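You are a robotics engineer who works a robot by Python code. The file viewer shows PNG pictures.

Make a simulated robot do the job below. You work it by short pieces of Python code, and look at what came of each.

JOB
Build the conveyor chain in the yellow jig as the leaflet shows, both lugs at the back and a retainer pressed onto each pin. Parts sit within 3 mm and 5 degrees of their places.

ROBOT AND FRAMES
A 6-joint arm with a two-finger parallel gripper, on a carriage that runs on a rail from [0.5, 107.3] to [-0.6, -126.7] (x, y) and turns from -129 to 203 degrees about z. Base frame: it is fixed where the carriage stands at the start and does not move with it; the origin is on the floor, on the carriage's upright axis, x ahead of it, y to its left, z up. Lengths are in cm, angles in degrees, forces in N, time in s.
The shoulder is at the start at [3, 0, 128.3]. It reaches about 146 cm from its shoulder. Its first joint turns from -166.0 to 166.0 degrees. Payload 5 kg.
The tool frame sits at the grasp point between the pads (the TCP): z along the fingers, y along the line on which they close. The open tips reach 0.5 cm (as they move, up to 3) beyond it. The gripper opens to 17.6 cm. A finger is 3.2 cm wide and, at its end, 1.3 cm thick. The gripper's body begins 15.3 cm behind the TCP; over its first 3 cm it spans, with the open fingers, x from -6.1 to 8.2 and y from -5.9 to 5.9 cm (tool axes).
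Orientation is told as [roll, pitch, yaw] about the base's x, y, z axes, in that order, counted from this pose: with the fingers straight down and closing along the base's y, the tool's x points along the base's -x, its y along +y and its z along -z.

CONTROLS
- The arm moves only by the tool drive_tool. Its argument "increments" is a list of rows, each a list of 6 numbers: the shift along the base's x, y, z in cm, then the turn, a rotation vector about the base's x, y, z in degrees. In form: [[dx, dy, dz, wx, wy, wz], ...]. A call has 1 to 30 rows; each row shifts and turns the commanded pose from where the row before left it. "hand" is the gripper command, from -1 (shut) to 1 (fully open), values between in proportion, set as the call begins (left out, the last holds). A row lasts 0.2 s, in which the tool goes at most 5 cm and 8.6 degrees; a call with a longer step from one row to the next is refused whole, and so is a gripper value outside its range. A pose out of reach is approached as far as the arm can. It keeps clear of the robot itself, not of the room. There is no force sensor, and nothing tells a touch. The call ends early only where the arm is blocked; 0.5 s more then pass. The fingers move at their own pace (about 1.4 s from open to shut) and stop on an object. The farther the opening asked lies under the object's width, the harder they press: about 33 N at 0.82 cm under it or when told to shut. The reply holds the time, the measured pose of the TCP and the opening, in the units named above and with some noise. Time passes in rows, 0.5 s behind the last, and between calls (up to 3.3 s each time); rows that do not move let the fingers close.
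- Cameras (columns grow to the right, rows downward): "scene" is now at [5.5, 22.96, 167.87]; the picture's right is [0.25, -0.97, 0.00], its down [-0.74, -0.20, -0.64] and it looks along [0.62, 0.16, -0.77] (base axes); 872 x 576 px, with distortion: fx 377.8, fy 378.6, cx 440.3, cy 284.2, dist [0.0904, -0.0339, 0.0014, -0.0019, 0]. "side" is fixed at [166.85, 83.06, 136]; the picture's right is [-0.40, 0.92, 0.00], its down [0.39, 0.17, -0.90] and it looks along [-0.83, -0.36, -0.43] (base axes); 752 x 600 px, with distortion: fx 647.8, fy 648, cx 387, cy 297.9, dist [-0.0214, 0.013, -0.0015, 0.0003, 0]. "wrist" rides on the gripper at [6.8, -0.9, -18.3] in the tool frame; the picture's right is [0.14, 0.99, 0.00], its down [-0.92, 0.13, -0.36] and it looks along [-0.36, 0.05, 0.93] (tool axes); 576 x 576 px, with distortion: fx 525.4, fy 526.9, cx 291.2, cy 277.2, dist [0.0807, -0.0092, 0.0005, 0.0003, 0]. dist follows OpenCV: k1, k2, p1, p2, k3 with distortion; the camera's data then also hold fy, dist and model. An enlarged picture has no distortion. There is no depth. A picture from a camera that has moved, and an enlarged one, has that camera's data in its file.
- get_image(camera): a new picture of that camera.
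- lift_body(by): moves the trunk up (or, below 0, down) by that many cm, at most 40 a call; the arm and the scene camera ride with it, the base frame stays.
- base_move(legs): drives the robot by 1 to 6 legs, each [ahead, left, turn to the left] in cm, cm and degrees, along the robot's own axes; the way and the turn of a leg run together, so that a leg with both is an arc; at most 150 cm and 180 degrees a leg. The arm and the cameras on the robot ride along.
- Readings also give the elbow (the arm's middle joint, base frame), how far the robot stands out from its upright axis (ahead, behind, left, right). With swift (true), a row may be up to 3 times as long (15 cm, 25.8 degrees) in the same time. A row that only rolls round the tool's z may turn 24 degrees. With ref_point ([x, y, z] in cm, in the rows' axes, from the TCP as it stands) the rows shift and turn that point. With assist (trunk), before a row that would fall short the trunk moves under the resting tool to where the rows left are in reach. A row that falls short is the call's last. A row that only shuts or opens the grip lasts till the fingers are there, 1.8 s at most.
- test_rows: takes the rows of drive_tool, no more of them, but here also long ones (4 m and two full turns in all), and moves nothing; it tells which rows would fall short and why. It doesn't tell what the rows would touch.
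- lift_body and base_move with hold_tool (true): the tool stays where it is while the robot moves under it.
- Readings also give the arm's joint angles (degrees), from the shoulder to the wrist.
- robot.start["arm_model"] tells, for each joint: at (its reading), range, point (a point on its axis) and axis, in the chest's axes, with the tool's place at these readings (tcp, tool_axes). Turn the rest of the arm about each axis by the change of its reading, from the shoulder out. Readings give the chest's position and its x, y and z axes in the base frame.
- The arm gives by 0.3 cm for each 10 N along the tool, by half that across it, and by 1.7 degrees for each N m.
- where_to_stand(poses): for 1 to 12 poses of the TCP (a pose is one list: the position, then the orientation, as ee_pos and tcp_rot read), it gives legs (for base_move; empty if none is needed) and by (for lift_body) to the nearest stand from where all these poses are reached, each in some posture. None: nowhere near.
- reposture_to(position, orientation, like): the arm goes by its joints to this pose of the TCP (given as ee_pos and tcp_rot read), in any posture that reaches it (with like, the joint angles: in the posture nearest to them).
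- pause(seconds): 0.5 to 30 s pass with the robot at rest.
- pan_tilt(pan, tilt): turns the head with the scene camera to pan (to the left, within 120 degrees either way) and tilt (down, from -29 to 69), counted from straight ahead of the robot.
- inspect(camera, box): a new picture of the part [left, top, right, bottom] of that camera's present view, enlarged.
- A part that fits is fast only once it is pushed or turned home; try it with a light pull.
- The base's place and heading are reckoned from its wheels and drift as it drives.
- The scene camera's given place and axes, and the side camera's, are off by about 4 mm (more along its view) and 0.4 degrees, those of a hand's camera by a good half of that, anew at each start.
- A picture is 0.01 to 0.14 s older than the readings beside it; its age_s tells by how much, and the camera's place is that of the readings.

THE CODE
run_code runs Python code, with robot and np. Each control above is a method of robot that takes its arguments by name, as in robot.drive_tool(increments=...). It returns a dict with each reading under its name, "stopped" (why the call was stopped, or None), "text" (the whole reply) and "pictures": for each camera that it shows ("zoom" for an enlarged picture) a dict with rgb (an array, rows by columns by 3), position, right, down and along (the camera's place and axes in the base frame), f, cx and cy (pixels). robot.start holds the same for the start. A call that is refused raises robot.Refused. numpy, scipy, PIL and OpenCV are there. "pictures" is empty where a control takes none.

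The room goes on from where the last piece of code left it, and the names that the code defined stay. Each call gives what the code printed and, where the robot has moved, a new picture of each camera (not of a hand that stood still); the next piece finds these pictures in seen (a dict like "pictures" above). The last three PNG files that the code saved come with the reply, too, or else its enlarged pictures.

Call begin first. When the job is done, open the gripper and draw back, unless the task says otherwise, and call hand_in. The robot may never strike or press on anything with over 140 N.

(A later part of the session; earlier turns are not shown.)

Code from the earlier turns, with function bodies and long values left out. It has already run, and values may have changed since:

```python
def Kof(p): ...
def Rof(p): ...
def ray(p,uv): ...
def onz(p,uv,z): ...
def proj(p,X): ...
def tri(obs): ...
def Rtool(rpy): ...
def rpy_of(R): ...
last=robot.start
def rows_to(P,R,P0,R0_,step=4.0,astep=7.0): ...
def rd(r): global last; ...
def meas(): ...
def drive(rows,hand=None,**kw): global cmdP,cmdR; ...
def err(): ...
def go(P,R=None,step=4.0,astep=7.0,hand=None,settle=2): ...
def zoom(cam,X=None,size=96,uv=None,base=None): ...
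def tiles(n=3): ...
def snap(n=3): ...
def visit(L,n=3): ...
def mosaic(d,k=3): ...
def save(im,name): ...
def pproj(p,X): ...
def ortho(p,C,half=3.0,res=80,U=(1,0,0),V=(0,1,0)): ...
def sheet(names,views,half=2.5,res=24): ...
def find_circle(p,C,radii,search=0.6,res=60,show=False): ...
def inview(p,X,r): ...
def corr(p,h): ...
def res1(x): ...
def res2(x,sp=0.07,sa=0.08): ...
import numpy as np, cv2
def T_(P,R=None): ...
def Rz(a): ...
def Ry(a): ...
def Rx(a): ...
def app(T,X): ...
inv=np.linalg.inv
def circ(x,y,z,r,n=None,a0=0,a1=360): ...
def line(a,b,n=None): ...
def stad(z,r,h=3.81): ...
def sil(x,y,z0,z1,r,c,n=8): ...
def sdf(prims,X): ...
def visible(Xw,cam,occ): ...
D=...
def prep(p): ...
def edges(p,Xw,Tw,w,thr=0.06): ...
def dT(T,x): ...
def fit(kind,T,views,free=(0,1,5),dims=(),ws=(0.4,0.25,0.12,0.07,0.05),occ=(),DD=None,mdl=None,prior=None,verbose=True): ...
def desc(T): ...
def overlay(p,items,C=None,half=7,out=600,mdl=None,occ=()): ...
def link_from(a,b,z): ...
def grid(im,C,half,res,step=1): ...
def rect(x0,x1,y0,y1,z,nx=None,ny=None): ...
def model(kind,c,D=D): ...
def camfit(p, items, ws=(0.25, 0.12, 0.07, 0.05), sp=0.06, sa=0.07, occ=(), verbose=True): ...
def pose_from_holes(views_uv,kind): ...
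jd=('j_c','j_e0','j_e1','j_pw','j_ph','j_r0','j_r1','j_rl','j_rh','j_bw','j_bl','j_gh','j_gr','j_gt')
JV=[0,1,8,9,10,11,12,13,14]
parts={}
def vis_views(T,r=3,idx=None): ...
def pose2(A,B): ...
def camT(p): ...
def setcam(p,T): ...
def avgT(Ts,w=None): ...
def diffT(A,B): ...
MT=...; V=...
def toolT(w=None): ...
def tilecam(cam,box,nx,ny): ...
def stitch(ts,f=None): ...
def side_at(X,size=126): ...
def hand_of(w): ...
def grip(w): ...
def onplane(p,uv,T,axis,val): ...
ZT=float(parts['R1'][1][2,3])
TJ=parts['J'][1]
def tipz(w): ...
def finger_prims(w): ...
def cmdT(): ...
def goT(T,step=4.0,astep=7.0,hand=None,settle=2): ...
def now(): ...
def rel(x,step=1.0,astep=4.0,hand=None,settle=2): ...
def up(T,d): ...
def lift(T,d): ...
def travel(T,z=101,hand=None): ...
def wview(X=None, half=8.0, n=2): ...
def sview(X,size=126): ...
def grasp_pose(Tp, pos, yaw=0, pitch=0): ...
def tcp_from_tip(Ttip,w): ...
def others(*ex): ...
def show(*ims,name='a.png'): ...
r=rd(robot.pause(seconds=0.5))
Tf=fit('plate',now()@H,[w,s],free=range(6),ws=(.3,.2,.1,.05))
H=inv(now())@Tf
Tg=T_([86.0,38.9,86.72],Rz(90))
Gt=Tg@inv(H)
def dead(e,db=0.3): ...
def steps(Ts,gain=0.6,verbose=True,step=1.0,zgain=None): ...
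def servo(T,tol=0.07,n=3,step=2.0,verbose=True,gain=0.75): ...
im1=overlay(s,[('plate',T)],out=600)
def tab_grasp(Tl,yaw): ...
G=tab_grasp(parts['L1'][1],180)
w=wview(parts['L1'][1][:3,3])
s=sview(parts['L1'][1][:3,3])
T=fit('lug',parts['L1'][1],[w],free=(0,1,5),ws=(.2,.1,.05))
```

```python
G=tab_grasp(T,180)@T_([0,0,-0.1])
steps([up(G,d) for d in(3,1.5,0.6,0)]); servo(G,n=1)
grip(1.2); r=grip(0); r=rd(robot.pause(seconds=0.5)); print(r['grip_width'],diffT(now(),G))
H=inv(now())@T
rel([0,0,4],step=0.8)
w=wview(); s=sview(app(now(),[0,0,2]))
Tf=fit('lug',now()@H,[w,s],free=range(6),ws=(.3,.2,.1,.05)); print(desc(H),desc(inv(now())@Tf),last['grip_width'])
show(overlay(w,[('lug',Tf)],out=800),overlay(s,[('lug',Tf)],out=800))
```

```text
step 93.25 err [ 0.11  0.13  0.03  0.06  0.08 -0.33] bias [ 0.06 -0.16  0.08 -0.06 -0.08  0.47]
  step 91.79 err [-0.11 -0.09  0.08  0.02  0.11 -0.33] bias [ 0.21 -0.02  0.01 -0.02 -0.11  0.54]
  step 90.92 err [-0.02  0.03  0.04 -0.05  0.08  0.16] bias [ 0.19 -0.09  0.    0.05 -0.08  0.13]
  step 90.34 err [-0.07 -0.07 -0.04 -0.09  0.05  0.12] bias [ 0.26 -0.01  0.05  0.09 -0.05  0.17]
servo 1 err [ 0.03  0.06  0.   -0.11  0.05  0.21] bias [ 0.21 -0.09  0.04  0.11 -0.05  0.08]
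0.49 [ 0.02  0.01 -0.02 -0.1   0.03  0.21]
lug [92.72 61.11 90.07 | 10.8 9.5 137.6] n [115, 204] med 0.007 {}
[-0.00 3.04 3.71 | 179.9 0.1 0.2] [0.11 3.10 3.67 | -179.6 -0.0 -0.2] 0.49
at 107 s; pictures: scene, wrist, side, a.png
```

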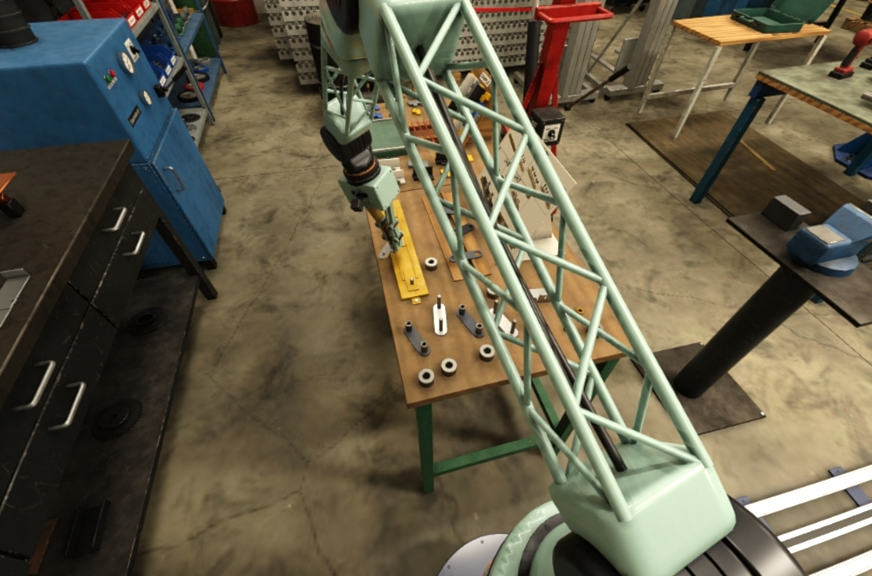

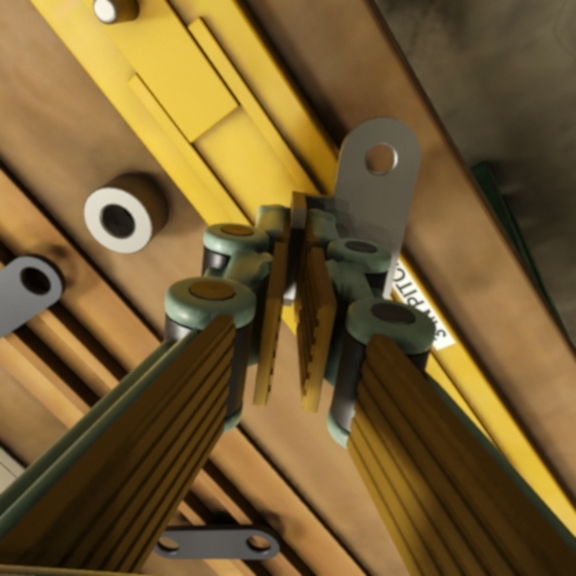

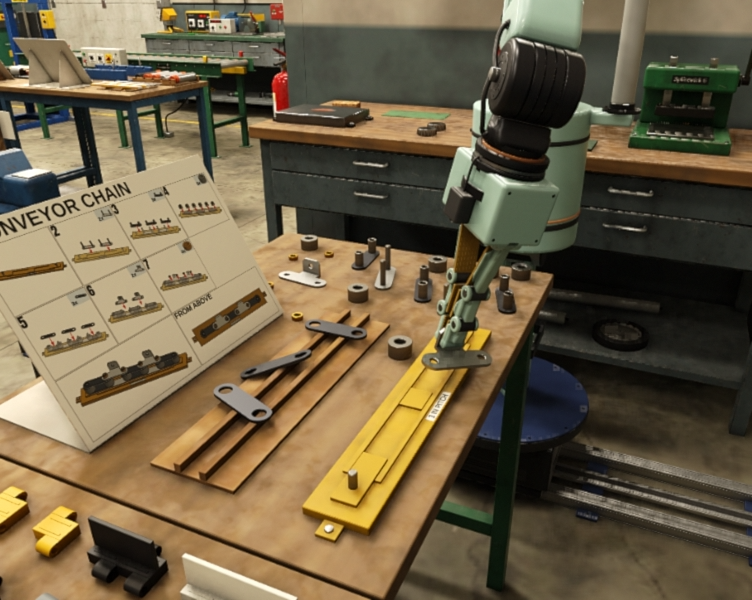

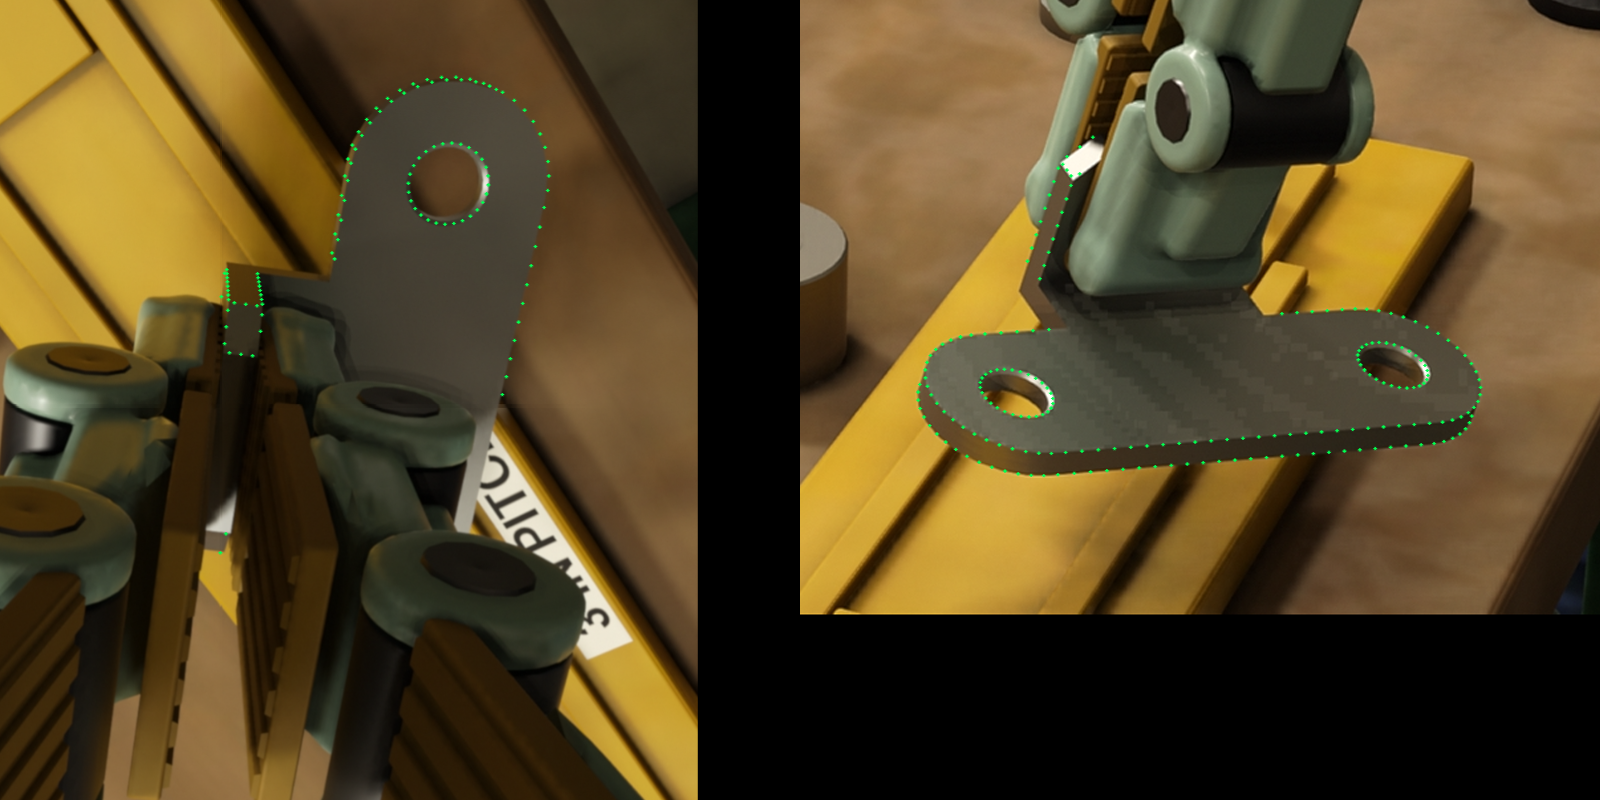

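```python
H=inv(now())@Tf
Tg=T_([98.0,50.3,ZT],Rz(180)); Gt=Tg@inv(H)
travel(lift(Gt,3),z=97); servo(lift(Gt,3),n=1)
steps([lift(Gt,d) for d in(1.2,0.4,0.1,-0.05)],step=0.6)
grip(2.2); rel([0,0,6],step=1.5)
w=wview(Tg[:3,3]); s=sview(Tg[:3,3])
T=fit('lug',Tg,[w,s],free=range(6),ws=(.3,.2,.1,.05)); parts['L1'][1]=T
im1=overlay(s,[('lug',T)],out=600)
# look over the pin link P1, fingers closing along the link
def link_grasp(Tl,yaw,zt,w): return tcp_from_tip(grasp_pose(Tl,[0,0,zt],yaw=yaw),w)
G=link_grasp(parts['P1'][1],90,2.6,8.7); print(rpy_of(G[:3,:3]))
travel(up(G,5),hand=hand_of(10.2)); servo(up(G,5))
w=wview(parts['P1'][1][:3,3]+[0,0,2]); s=sview(parts['P1'][1][:3,3]+[0,0,2])
T=fit('pin',parts['P1'][1],[w],free=(0,1,5),ws=(.2,.1,.05))
show(im1,overlay(w,[('pin',T)],out=600),overlay(s,[('pin',T)],out=600))
```

```text
servo 1 err [-0.03 -0.04 -0.03  0.08  0.05 -0.34] bias [ 0.16 -0.01  0.03 -0.08 -0.05  0.47]
  step 89.76 err [ 0.11  0.06  0.09  0.01 -0.03  0.21] bias [ 0.06 -0.07 -0.06 -0.01  0.03  0.07]
  step 88.96 err [ 0.03  0.04 -0.07  0.07  0.05  0.18] bias [ 0.07 -0.08  0.05 -0.07 -0.05  0.09]
  step 88.66 err [-0.05 -0.   -0.02  0.08 -0.    0.2 ] bias [ 0.13 -0.06  0.04 -0.08  0.    0.07]
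  step 88.51 err [-0.08 -0.01  0.13  0.09 -0.04  0.2 ] bias [ 0.19 -0.06 -0.1  -0.09  0.04  0.07]
lug [98.08 50.31 84.96 | 0.1 0.0 -180.0] n [139, 241] med 0.010 {}
[ 0.    0.   78.69]
servo 3 err [-0.05 -0.05  0.06 -0.06  0.11 -0.19] bias [ 0.2   0.05  0.09  0.06 -0.14  0.19]
pin [65.61 52.44 84.91 | 0.0 0.0 -11.4] n [238] med 0.007 {}
at 125 s; pictures: scene, wrist, side, a.png
```

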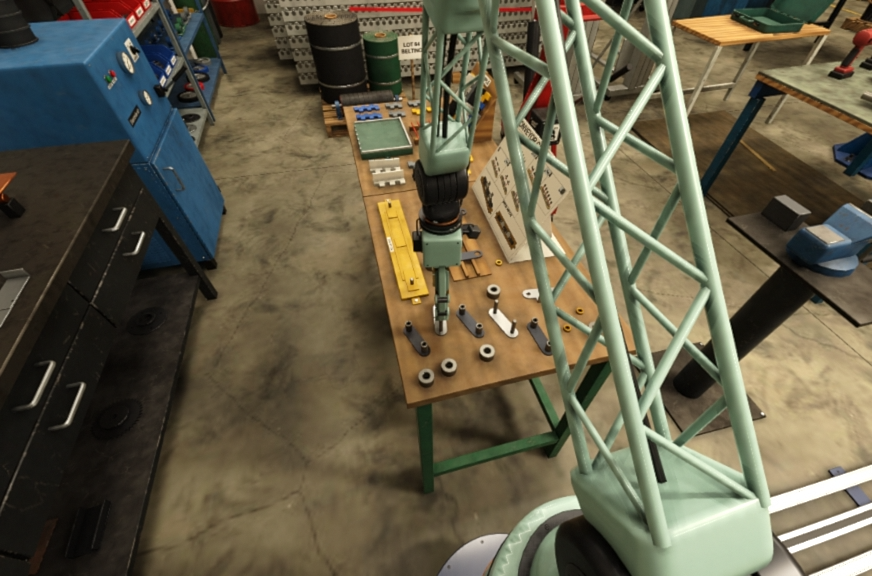

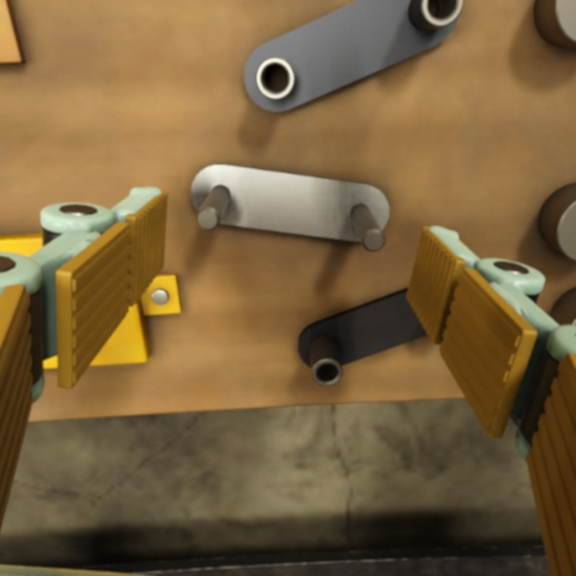

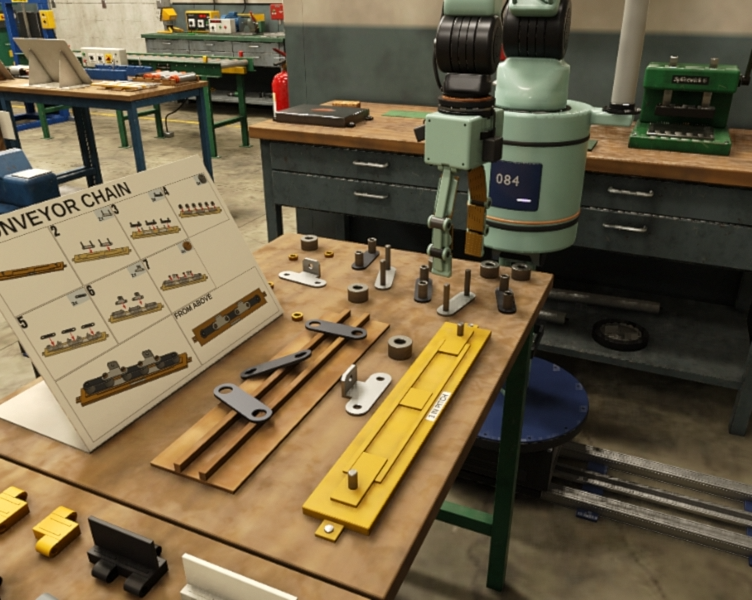

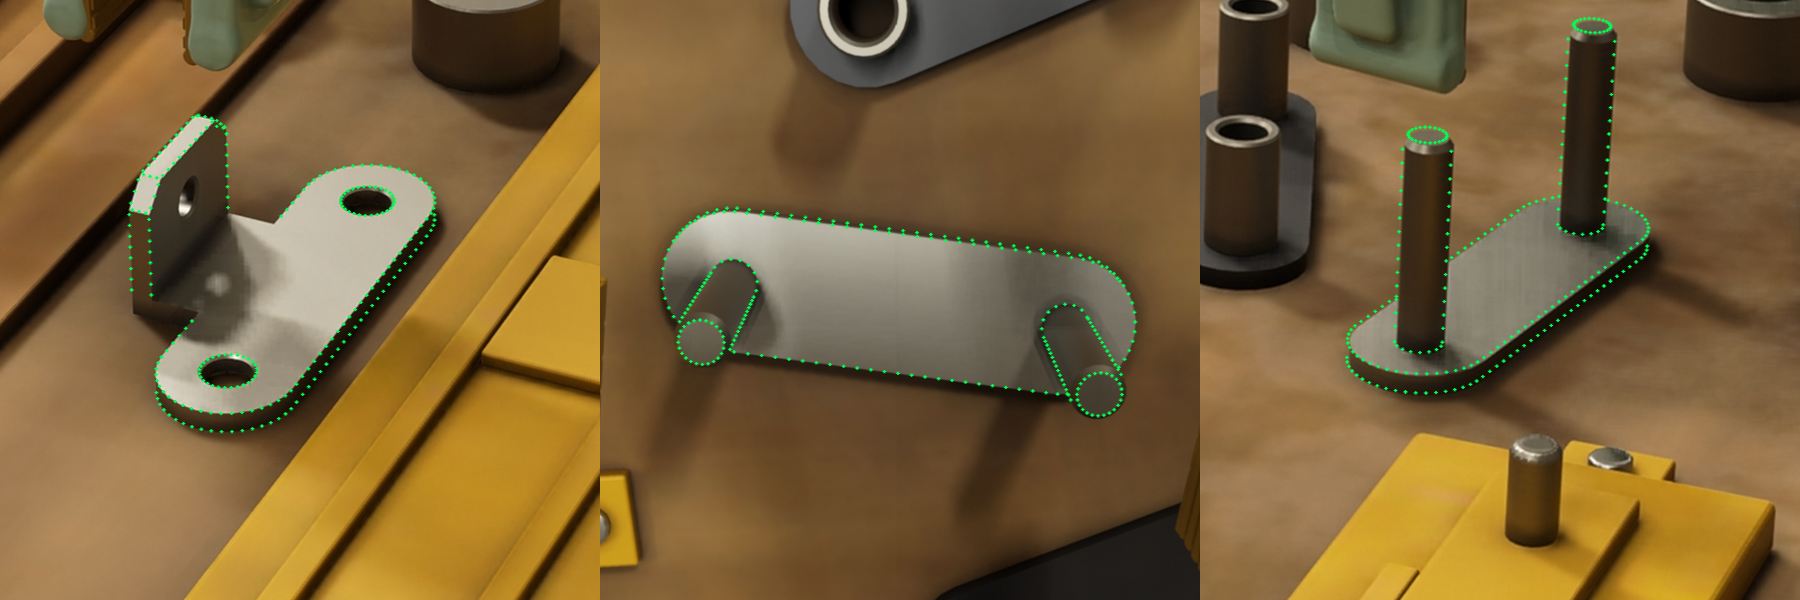

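```python
def inhand(kind,H,free=range(6),use_side=True,ws=(.3,.2,.1,.05),prior=None,occ=()):
    Tn=now(); C=(Tn@H)[:3,3]+(Tn@H)[:3,2]*{'pin':2,'bush':1.5,'lug':1,'roller':1.2}.get(kind,0.3)
    w=wview(C,half={'roller':4,'ret':3}.get(kind,8)); vs=[w]
    s=sview(C); 
    if use_side: s['wt']=0.6; vs.append(s)
    Tf=fit(kind,Tn@H,vs,free=free,ws=ws,prior=prior,occ=occ)
    H2=inv(Tn)@Tf; print('in hand',desc(H),'->',desc(H2),last['grip_width'])
    hf={'roller':4,'ret':3}.get(kind,7)
    return H2,[overlay(p,[(kind,Tf)],C=C,half=hf,out=600) for p in(w,s)]
G=link_grasp(T,90,2.6,8.7)
steps([up(G,d) for d in(3,1.5,0.6,0)]); servo(G,n=1)
grip(8.9); r=grip(7.7); r=rd(robot.pause(seconds=0.5)); print(r['grip_width'],diffT(now(),G))
H=inv(now())@T
rel([0,0,1.5],step=0.5,settle=0); rel([0,0,6],step=1.5)
H,ims=inhand('pin',H); show(*ims)
```

```text
step 93.33 err [-0.01  0.14 -0.03  0.02  0.12 -0.12] bias [ 0.21 -0.09  0.12 -0.02 -0.14  0.18]
  step 91.83 err [ 0.01 -0.07  0.04 -0.01  0.17 -0.12] bias [ 0.19  0.03  0.07  0.01 -0.2   0.17]
  step 90.93 err [ 0.06  0.09 -0.18 -0.02  0.18 -0.09] bias [ 0.13 -0.09  0.26  0.02 -0.2   0.14]
  step 90.33 err [ 0.02  0.07  0.04 -0.01  0.2  -0.09] bias [ 0.14 -0.12  0.15  0.01 -0.23  0.15]
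servo 1 err [-0.   -0.01  0.09 -0.    0.13 -0.11] bias [ 0.15 -0.1   0.07  0.   -0.19  0.16]
8.68 [-0.01 -0.01  0.1  -0.01  0.12 -0.1 ]
pin [65.65 52.49 92.42 | -0.1 0.0 -11.3] n [216, 200] med 0.008 {}
in hand [-0.02 -0.01 5.52 | -180.0 0.1 -90.1] -> [-0.14 0.03 5.51 | 180.0 0.1 -90.1] 8.68
at 134 s; pictures: scene, wrist, side, a.png
```

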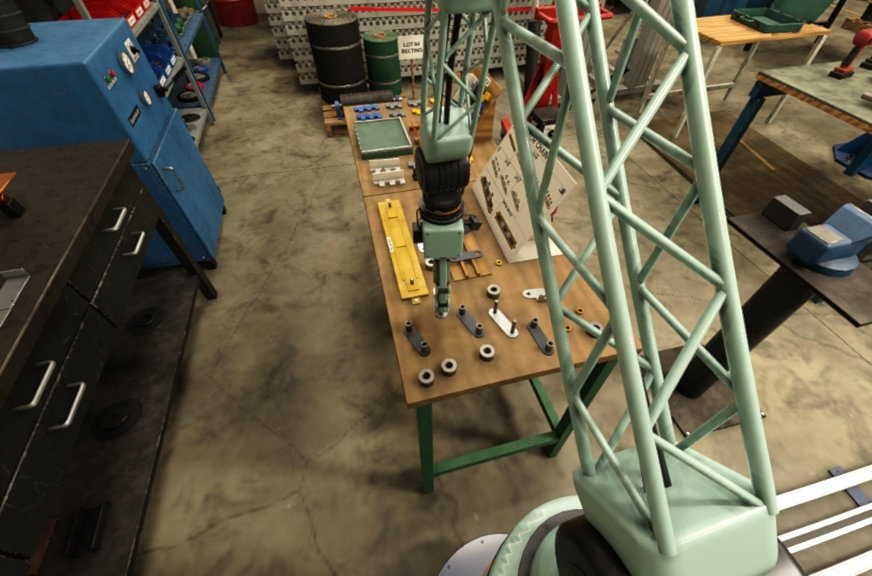

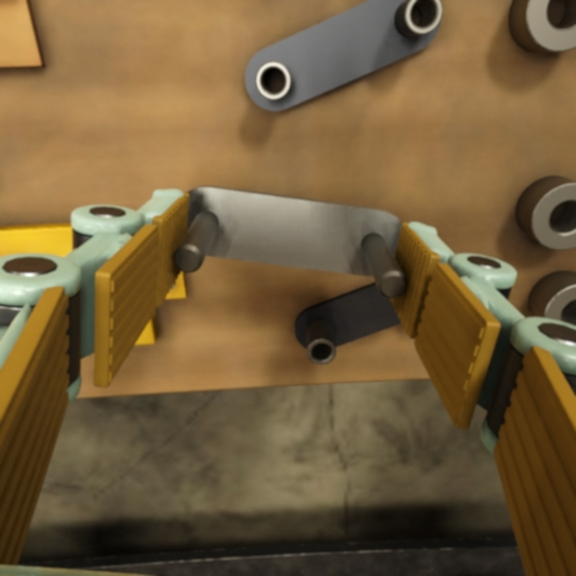

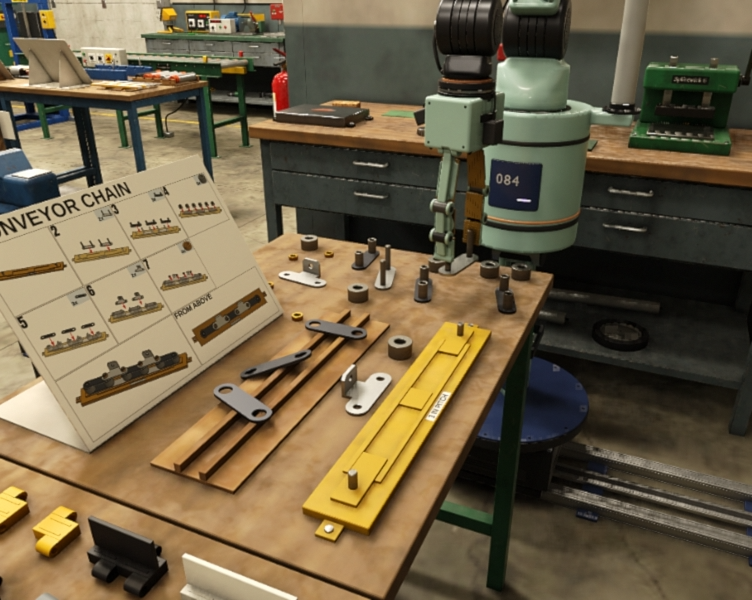

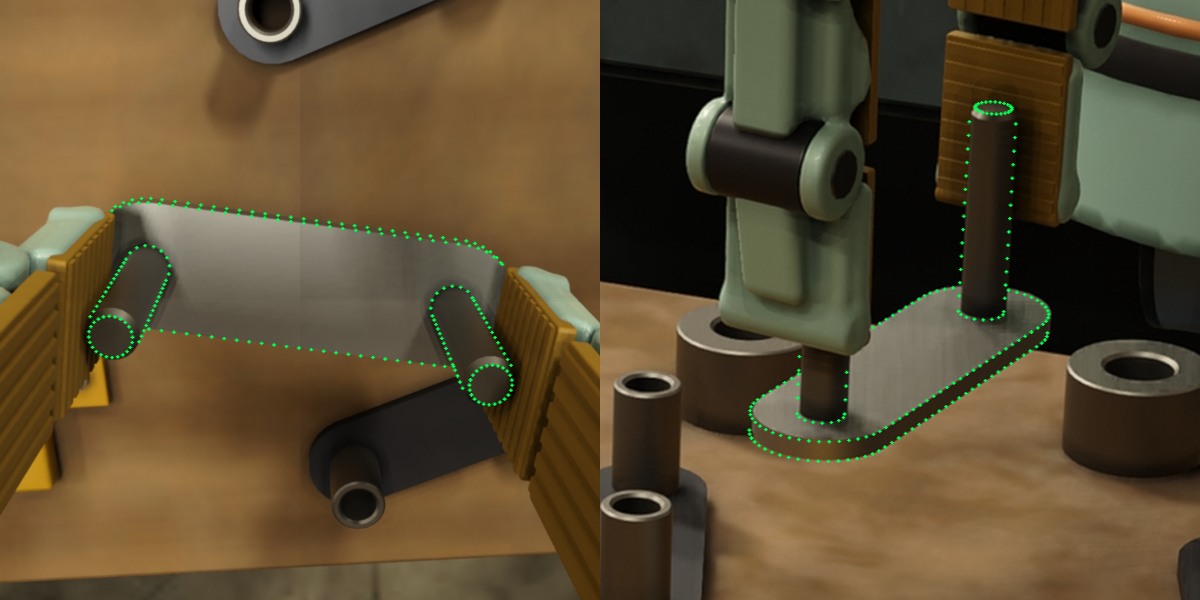

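```python
def slot(x,z,yaw=0): return parts['J'][1]@T_([x,0,z],Rz(yaw))
Tg=slot(7.62,0); Gt=Tg@inv(H); print(desc(Gt))
travel(lift(Gt,4),z=101); servo(lift(Gt,4))
w=wview(Tg[:3,3],half=20,n=3); s=sview(Tg[:3,3]+[0,0,2],size=188)
held=[(now()@H,model('pin',np.zeros(3),D)[1])]
D['j_e0']=13.15
w['occ']+=held; s['occ']+=held
wc=camfit(w,[('jig',TJ)])
TJ2,dj=fit('jig',TJ,[wc,s]+[V[i] for i in JV],free=(0,1,2,5),dims=jd,ws=(.08,.06,.04))
show(overlay(wc,[('jig',TJ)],C=Tg[:3,3],half=9,out=900),overlay(s,[('jig',TJ)],C=Tg[:3,3],half=9,out=900))
```

```text
[105.91 57.16 91.48 | 179.9 0.0 -90.4]
servo 3 err [-0.07 -0.04 -0.03 -0.23 -0.18 -0.01] bias [ 0.22 -0.11  0.07  0.23 -0.07  0.01]
cam [-0.05 -0.01  0.04 -0.01 -0.04 -0.03] n 314 med 0.006
jig [98.25 57.33 85.97 | 0.0 0.0 -0.3] n [312, 489, 242, 202, 112, 365, 472, 587, 574, 451, 447] med 0.011 {'j_c': 2.099, 'j_e0': 13.12, 'j_e1': 21.476, 'j_pw': 1.584, 'j_ph': 0.545, 'j_r0': 1.691, 'j_r1': 2.374, 'j_rl': 16.973, 'j_rh': 0.456, 'j_bw': 3.991, 'j_bl': 23.421, 'j_gh': 2.717, 'j_gr': 0.534, 'j_gt': 0.444}
at 141 s; pictures: scene, wrist, side, a.png
```

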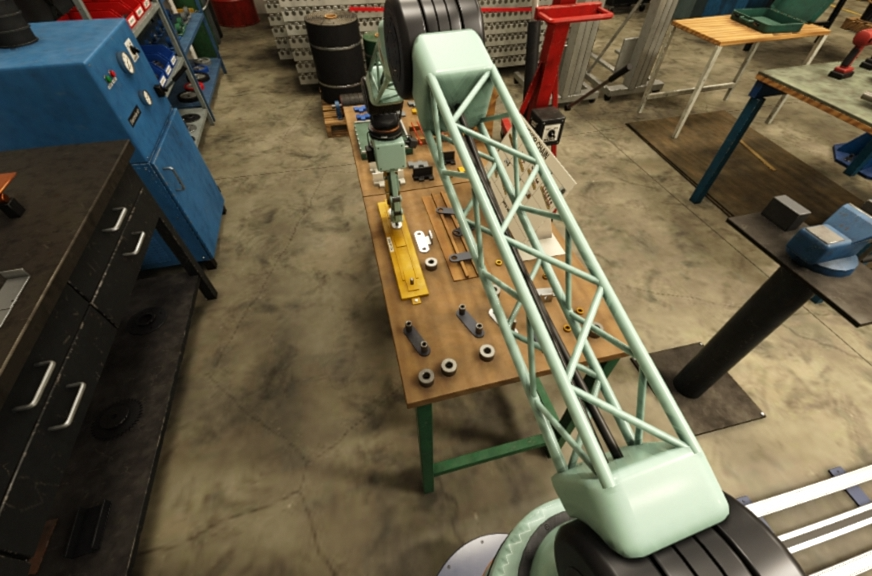

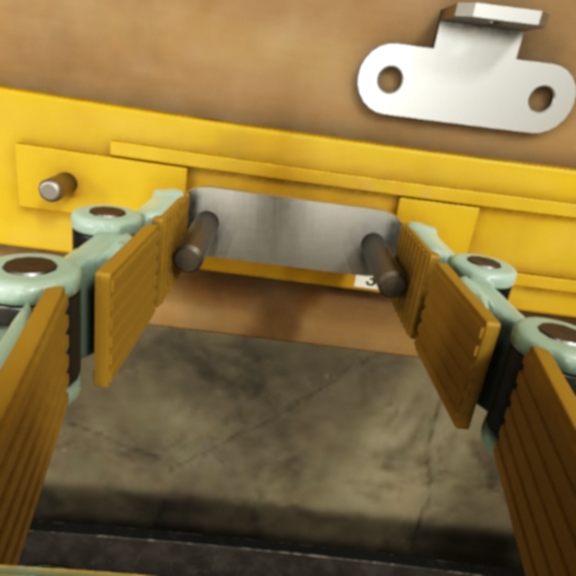

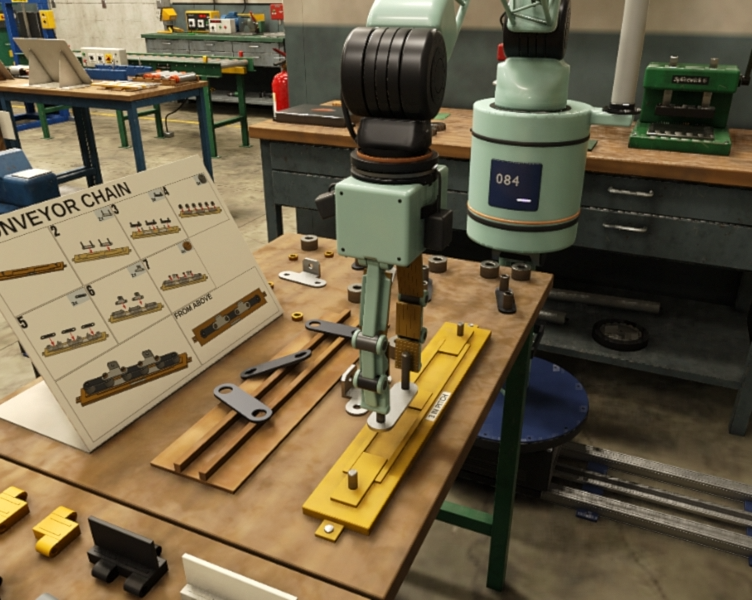

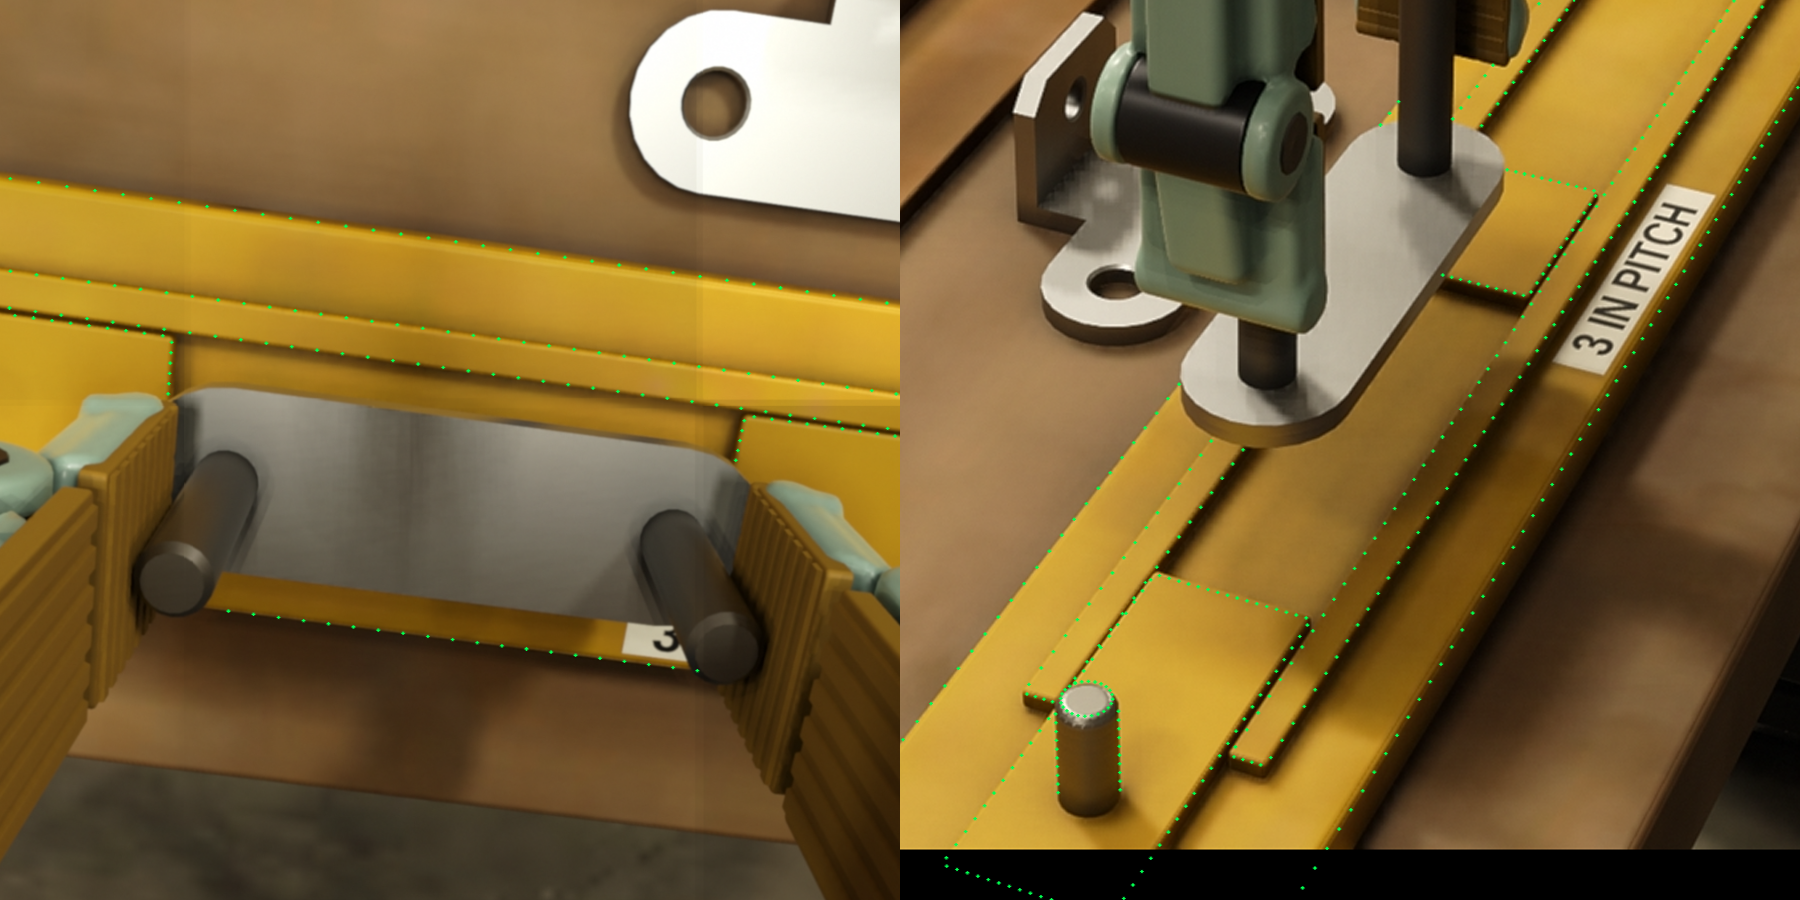

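```python
D.update(dj); parts['J'][1]=TJ=TJ2
placed=[]
def refs(): return [tuple(parts[k]) for k in ['J']+placed]
LAST={}
def locate(kind=None,H=None,refit=False,n=3,verbose=False):
    Tn=now(); w=wview(app(Tn,[0,0,3]),half=30,n=n)
    oc=[] if kind is None else [(Tn@H,model(kind,np.zeros(3),D)[1])]
    wc=camfit(w,refs(),ws=(0.15,0.08,0.05),occ=oc,verbose=verbose)
    Tt=camT(wc)@inv(MT); wc['occ']=[(Tt,finger_prims(last['grip_width']))]
    LAST['w']=wc; LAST['d']=diffT(Tt,Tn)
    if refit:
        Tf=fit(kind,Tt@H,[wc],free=(0,1,5) if kind not in('roller','ret') else (0,1),ws=(.12,.07,.04),verbose=verbose,occ=others()if False else ()); H=inv(Tt)@Tf
    return Tt,H
def align(kind,H,Tg,h,tol=0.035,n=6,ztol=0.12,refit=True,sym=False,atol=0.3):
    # bring the held part to h above its place, judged by the wrist camera against the jig
    want=lift(Tg,h)
    for i in range(n+1):
        Tt,H=locate(kind,H,refit=refit and i==0)
        Tp=Tt@H; e=diffT(want,Tp)
        if sym: e[5]=0
        print('  align',i,'err',-e,'vis-read',LAST['d'][:3])
        if (np.abs(e[:2]).max()<tol and abs(e[2])<ztol and abs(e[5])<atol and np.abs(e[3:5]).max()<0.6) or i==n: break
        e[3:5]=dead(e,0.25)[3:5]; e[5]=e[5]*0.7 if abs(e[5])>0.15 else 0
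        if abs(e[2])<ztol*0.7: e[2]=0
        e[:3]*=0.85 if np.abs(e[:3]).max()<0.3 else 1
        x=diffT(dT(Tp,e)@inv(H),Tt)
        rel(x,step=0.6)
    return H
steps([lift(Gt,d) for d in(2,1.2)])
H=align('pin',H,Tg,0.8)
s=sview(Tg[:3,3]+[0,0,2]); Tp=camT(LAST['w'])@inv(MT)@H
show(overlay(LAST['w'],[('pin',Tp),('jig',TJ,(255,0,0))],C=Tg[:3,3],half=8,out=900),overlay(s,[('pin',Tp)],C=Tg[:3,3]+[0,0,2],half=7,out=900))
```

```text
step 93.48 err [-0.02 -0.01 -0.12 -0.21 -0.2   0.02] bias [ 0.24 -0.09  0.19  0.24 -0.05 -0.02]
  step 92.68 err [ 0.03 -0.09 -0.03 -0.16 -0.16 -0.04] bias [ 0.2  -0.01  0.17  0.2  -0.08  0.04]
  align 0 err [ 0.13 -0.08  0.48 -0.15 -0.22  0.06] vis-read [0.08 0.03 0.1 ]
  align 1 err [-0.02 -0.05  0.04 -0.18 -0.23  0.07] vis-read [ 0.02 -0.01 -0.  ]
  align 2 err [ 0.01  0.05 -0.02 -0.16 -0.16  0.07] vis-read [-0.02  0.09 -0.01]
  align 3 err [ 0.02  0.06  0.01 -0.17 -0.16  0.08] vis-read [-0.02  0.09 -0.  ]
  align 4 err [ 0.02  0.05  0.   -0.16 -0.16  0.07] vis-read [-0.02  0.09 -0.  ]
  align 5 err [-0.02 -0.06 -0.06 -0.14 -0.21  0.06] vis-read [ 0.04  0.08 -0.01]
  align 6 err [ 0.   -0.06 -0.04 -0.19 -0.21  0.06] vis-read [ 0.05  0.08 -0.  ]
at 147 s; pictures: scene, wrist, side, a.png
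```

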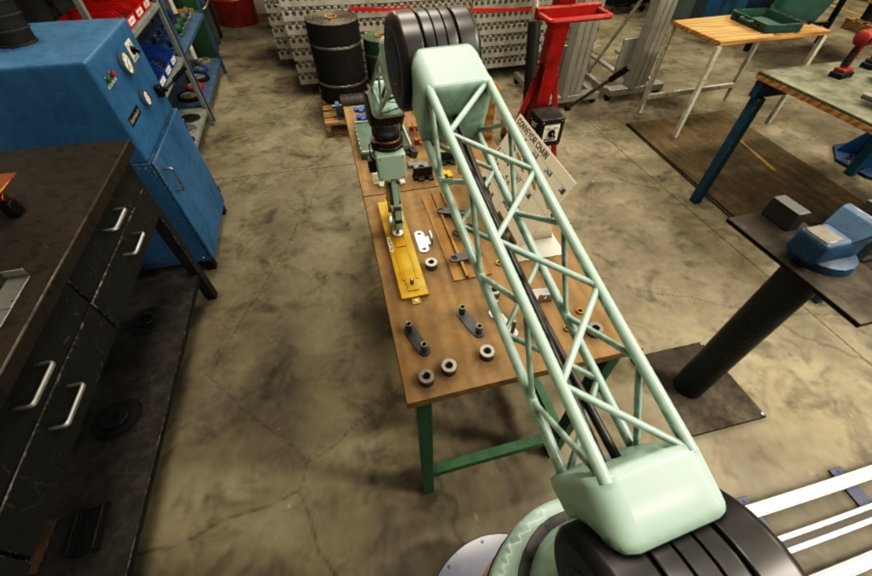

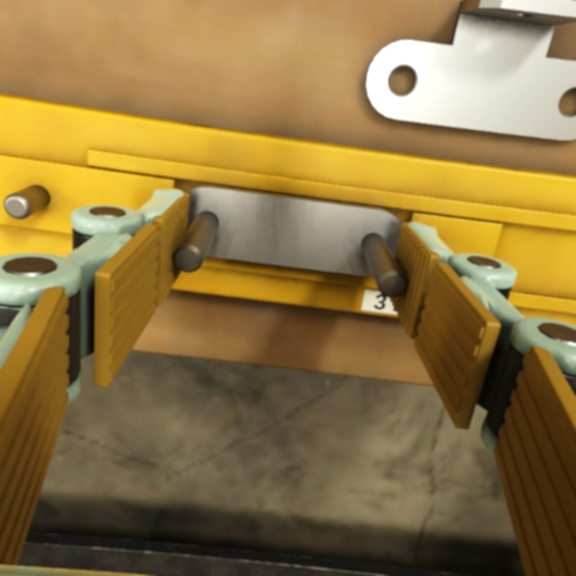

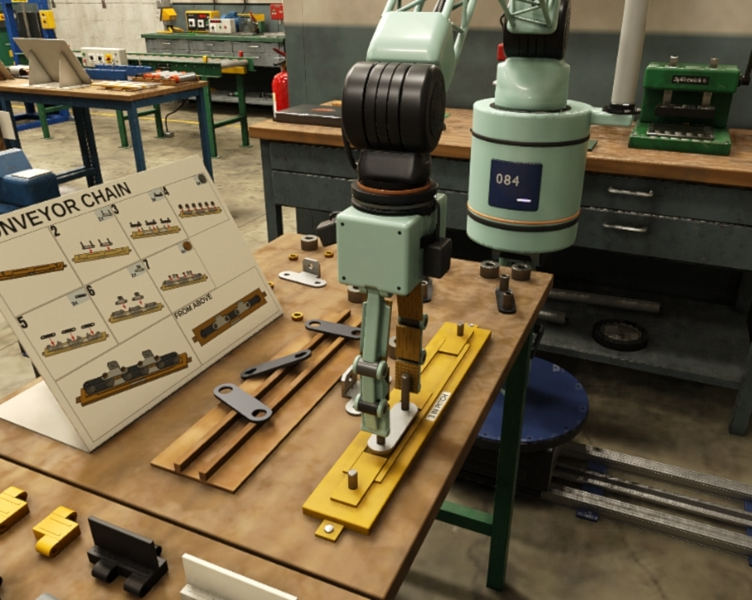

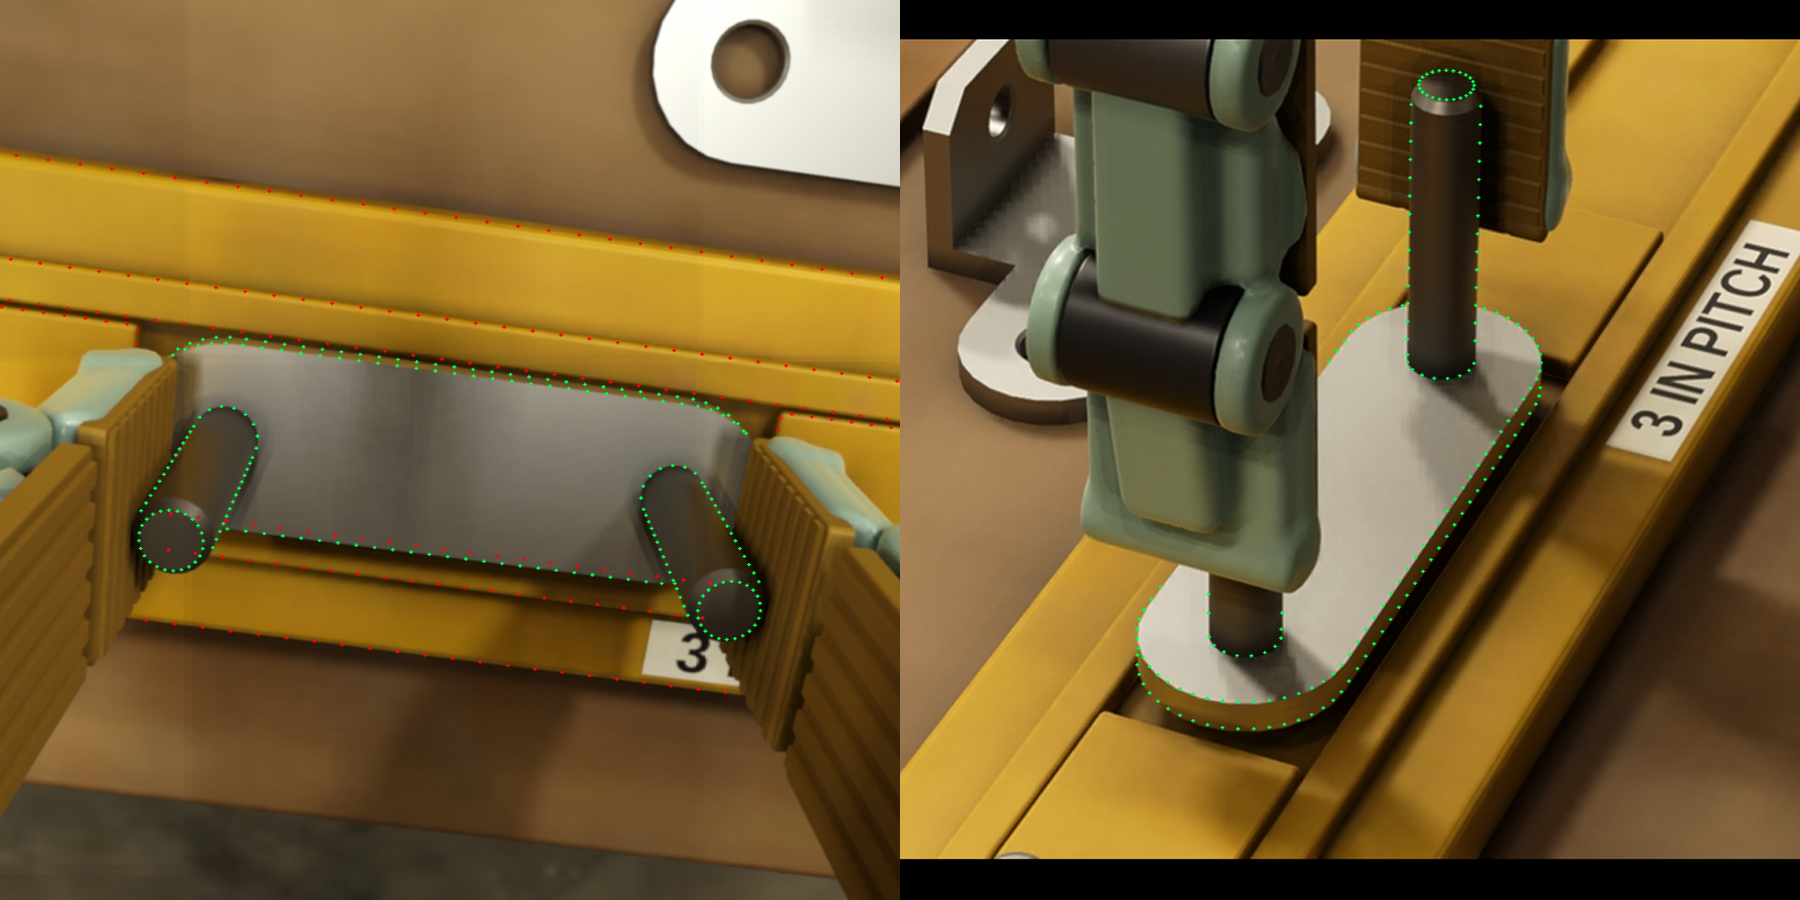

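```python
def where(kind,H,Tg,refit=False,n=3):
    Tt,H=locate(kind,H,refit=refit,n=n); e=diffT(Tt@H,Tg); print('  part-place',e,'bias',diffT(cmdT(),Tt)); return e
rel([0,0,-0.45],step=0.25); e=where('pin',H,Tg)
rel([0,0,-e[2]-0.05],step=0.2); e=where('pin',H,Tg)
s=sview(Tg[:3,3]+[0,0,2]); Tp=camT(LAST['w'])@inv(MT)@H
show(overlay(LAST['w'],[('pin',Tp)],C=Tg[:3,3],half=8,out=700),overlay(s,[('pin',Tg)],C=Tg[:3,3]+[0,0,2],half=7,out=700))
```

```text
part-place [-0.   -0.06  0.34 -0.11 -0.22  0.06] bias [ 0.12 -0.01  0.08  0.14 -0.03  0.01]
  part-place [-0.13 -0.03  0.12 -0.13 -0.14  0.11] bias [ 0.24 -0.04 -0.09  0.17 -0.1  -0.04]
at 148 s; pictures: scene, wrist, side, a.png
```

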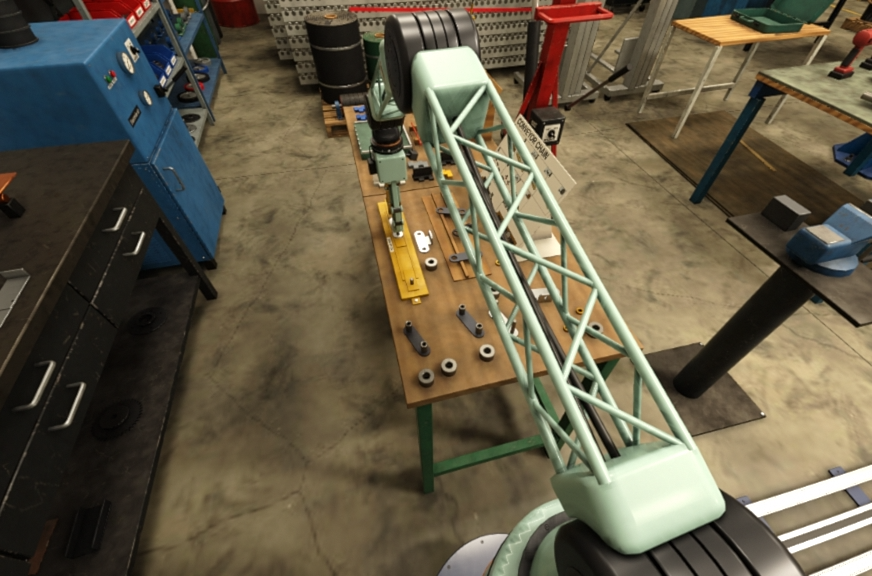

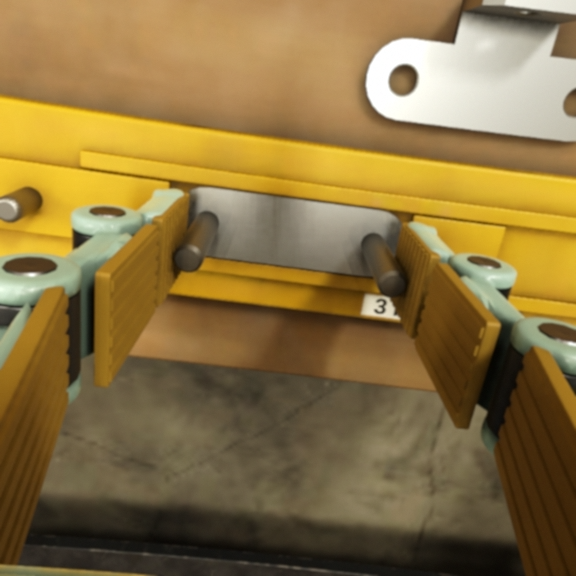

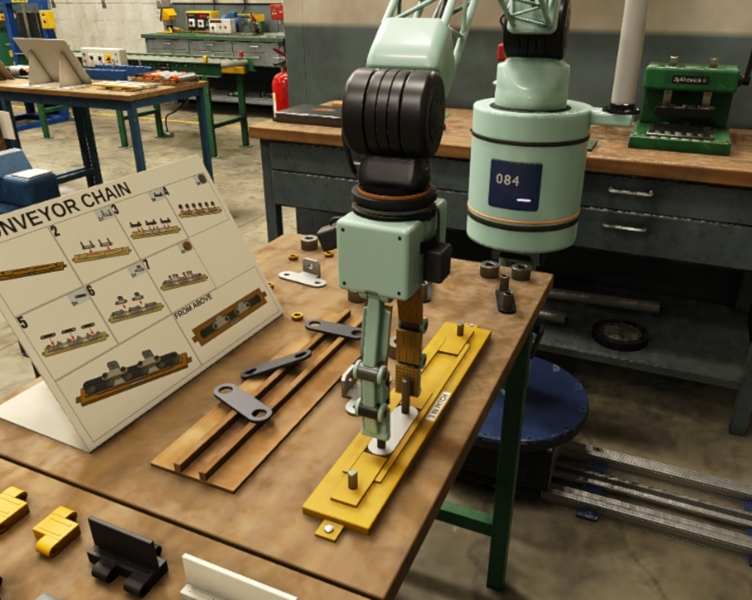

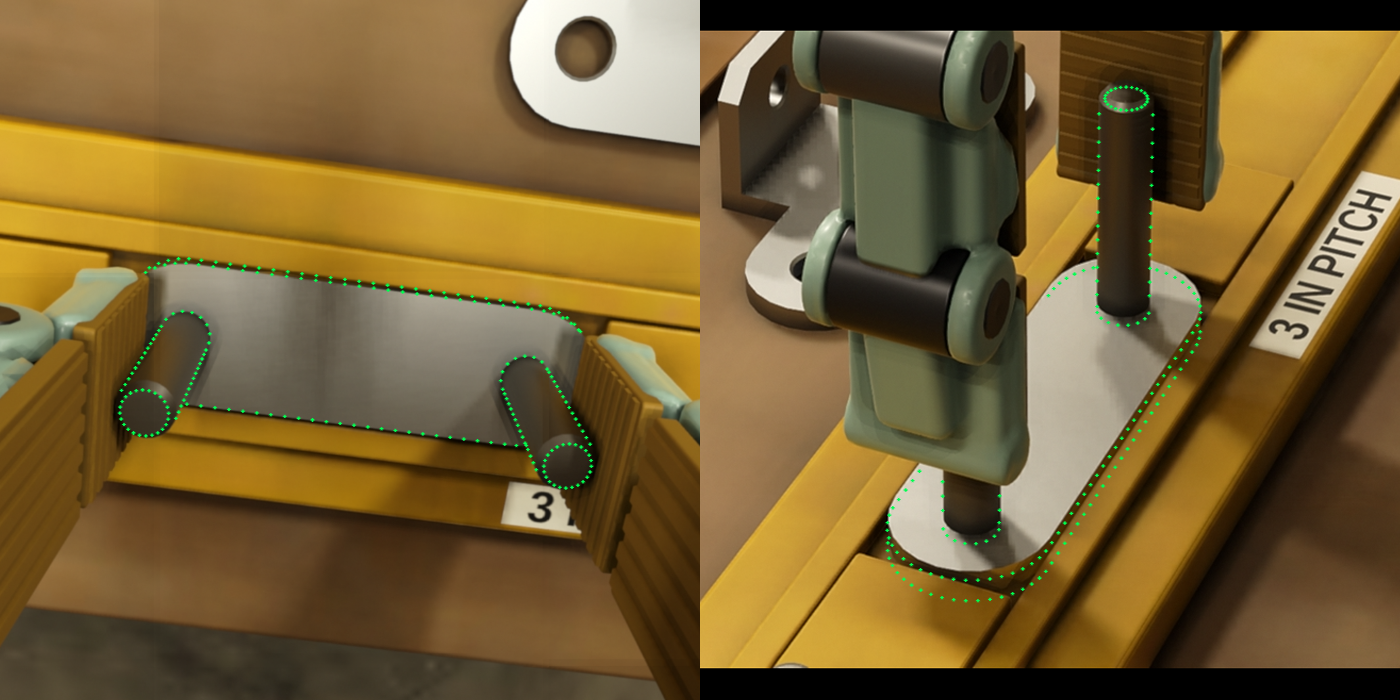

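```python
rel([0.08,0.0,-0.1],step=0.2); e=where('pin',H,Tg)
if e[2]>0.05 or abs(e[0])>0.05:
    rel([-e[0]*0.7,0.0,-e[2]-0.03],step=0.2); e=where('pin',H,Tg)
s=sview(Tg[:3,3]+[0,0,2])
show(overlay(s,[('pin',Tg)],C=Tg[:3,3]+[0,0,2],half=7,out=700))
```

```text
part-place [-0.13 -0.03  0.11 -0.13 -0.14  0.11] bias [ 0.32 -0.04 -0.19  0.16 -0.11 -0.04]
  part-place [-0.01 -0.03  0.15 -0.14 -0.1   0.08] bias [ 0.29 -0.04 -0.37  0.18 -0.14 -0.02]
at 150 s; pictures: scene, wrist, side, a.png
```

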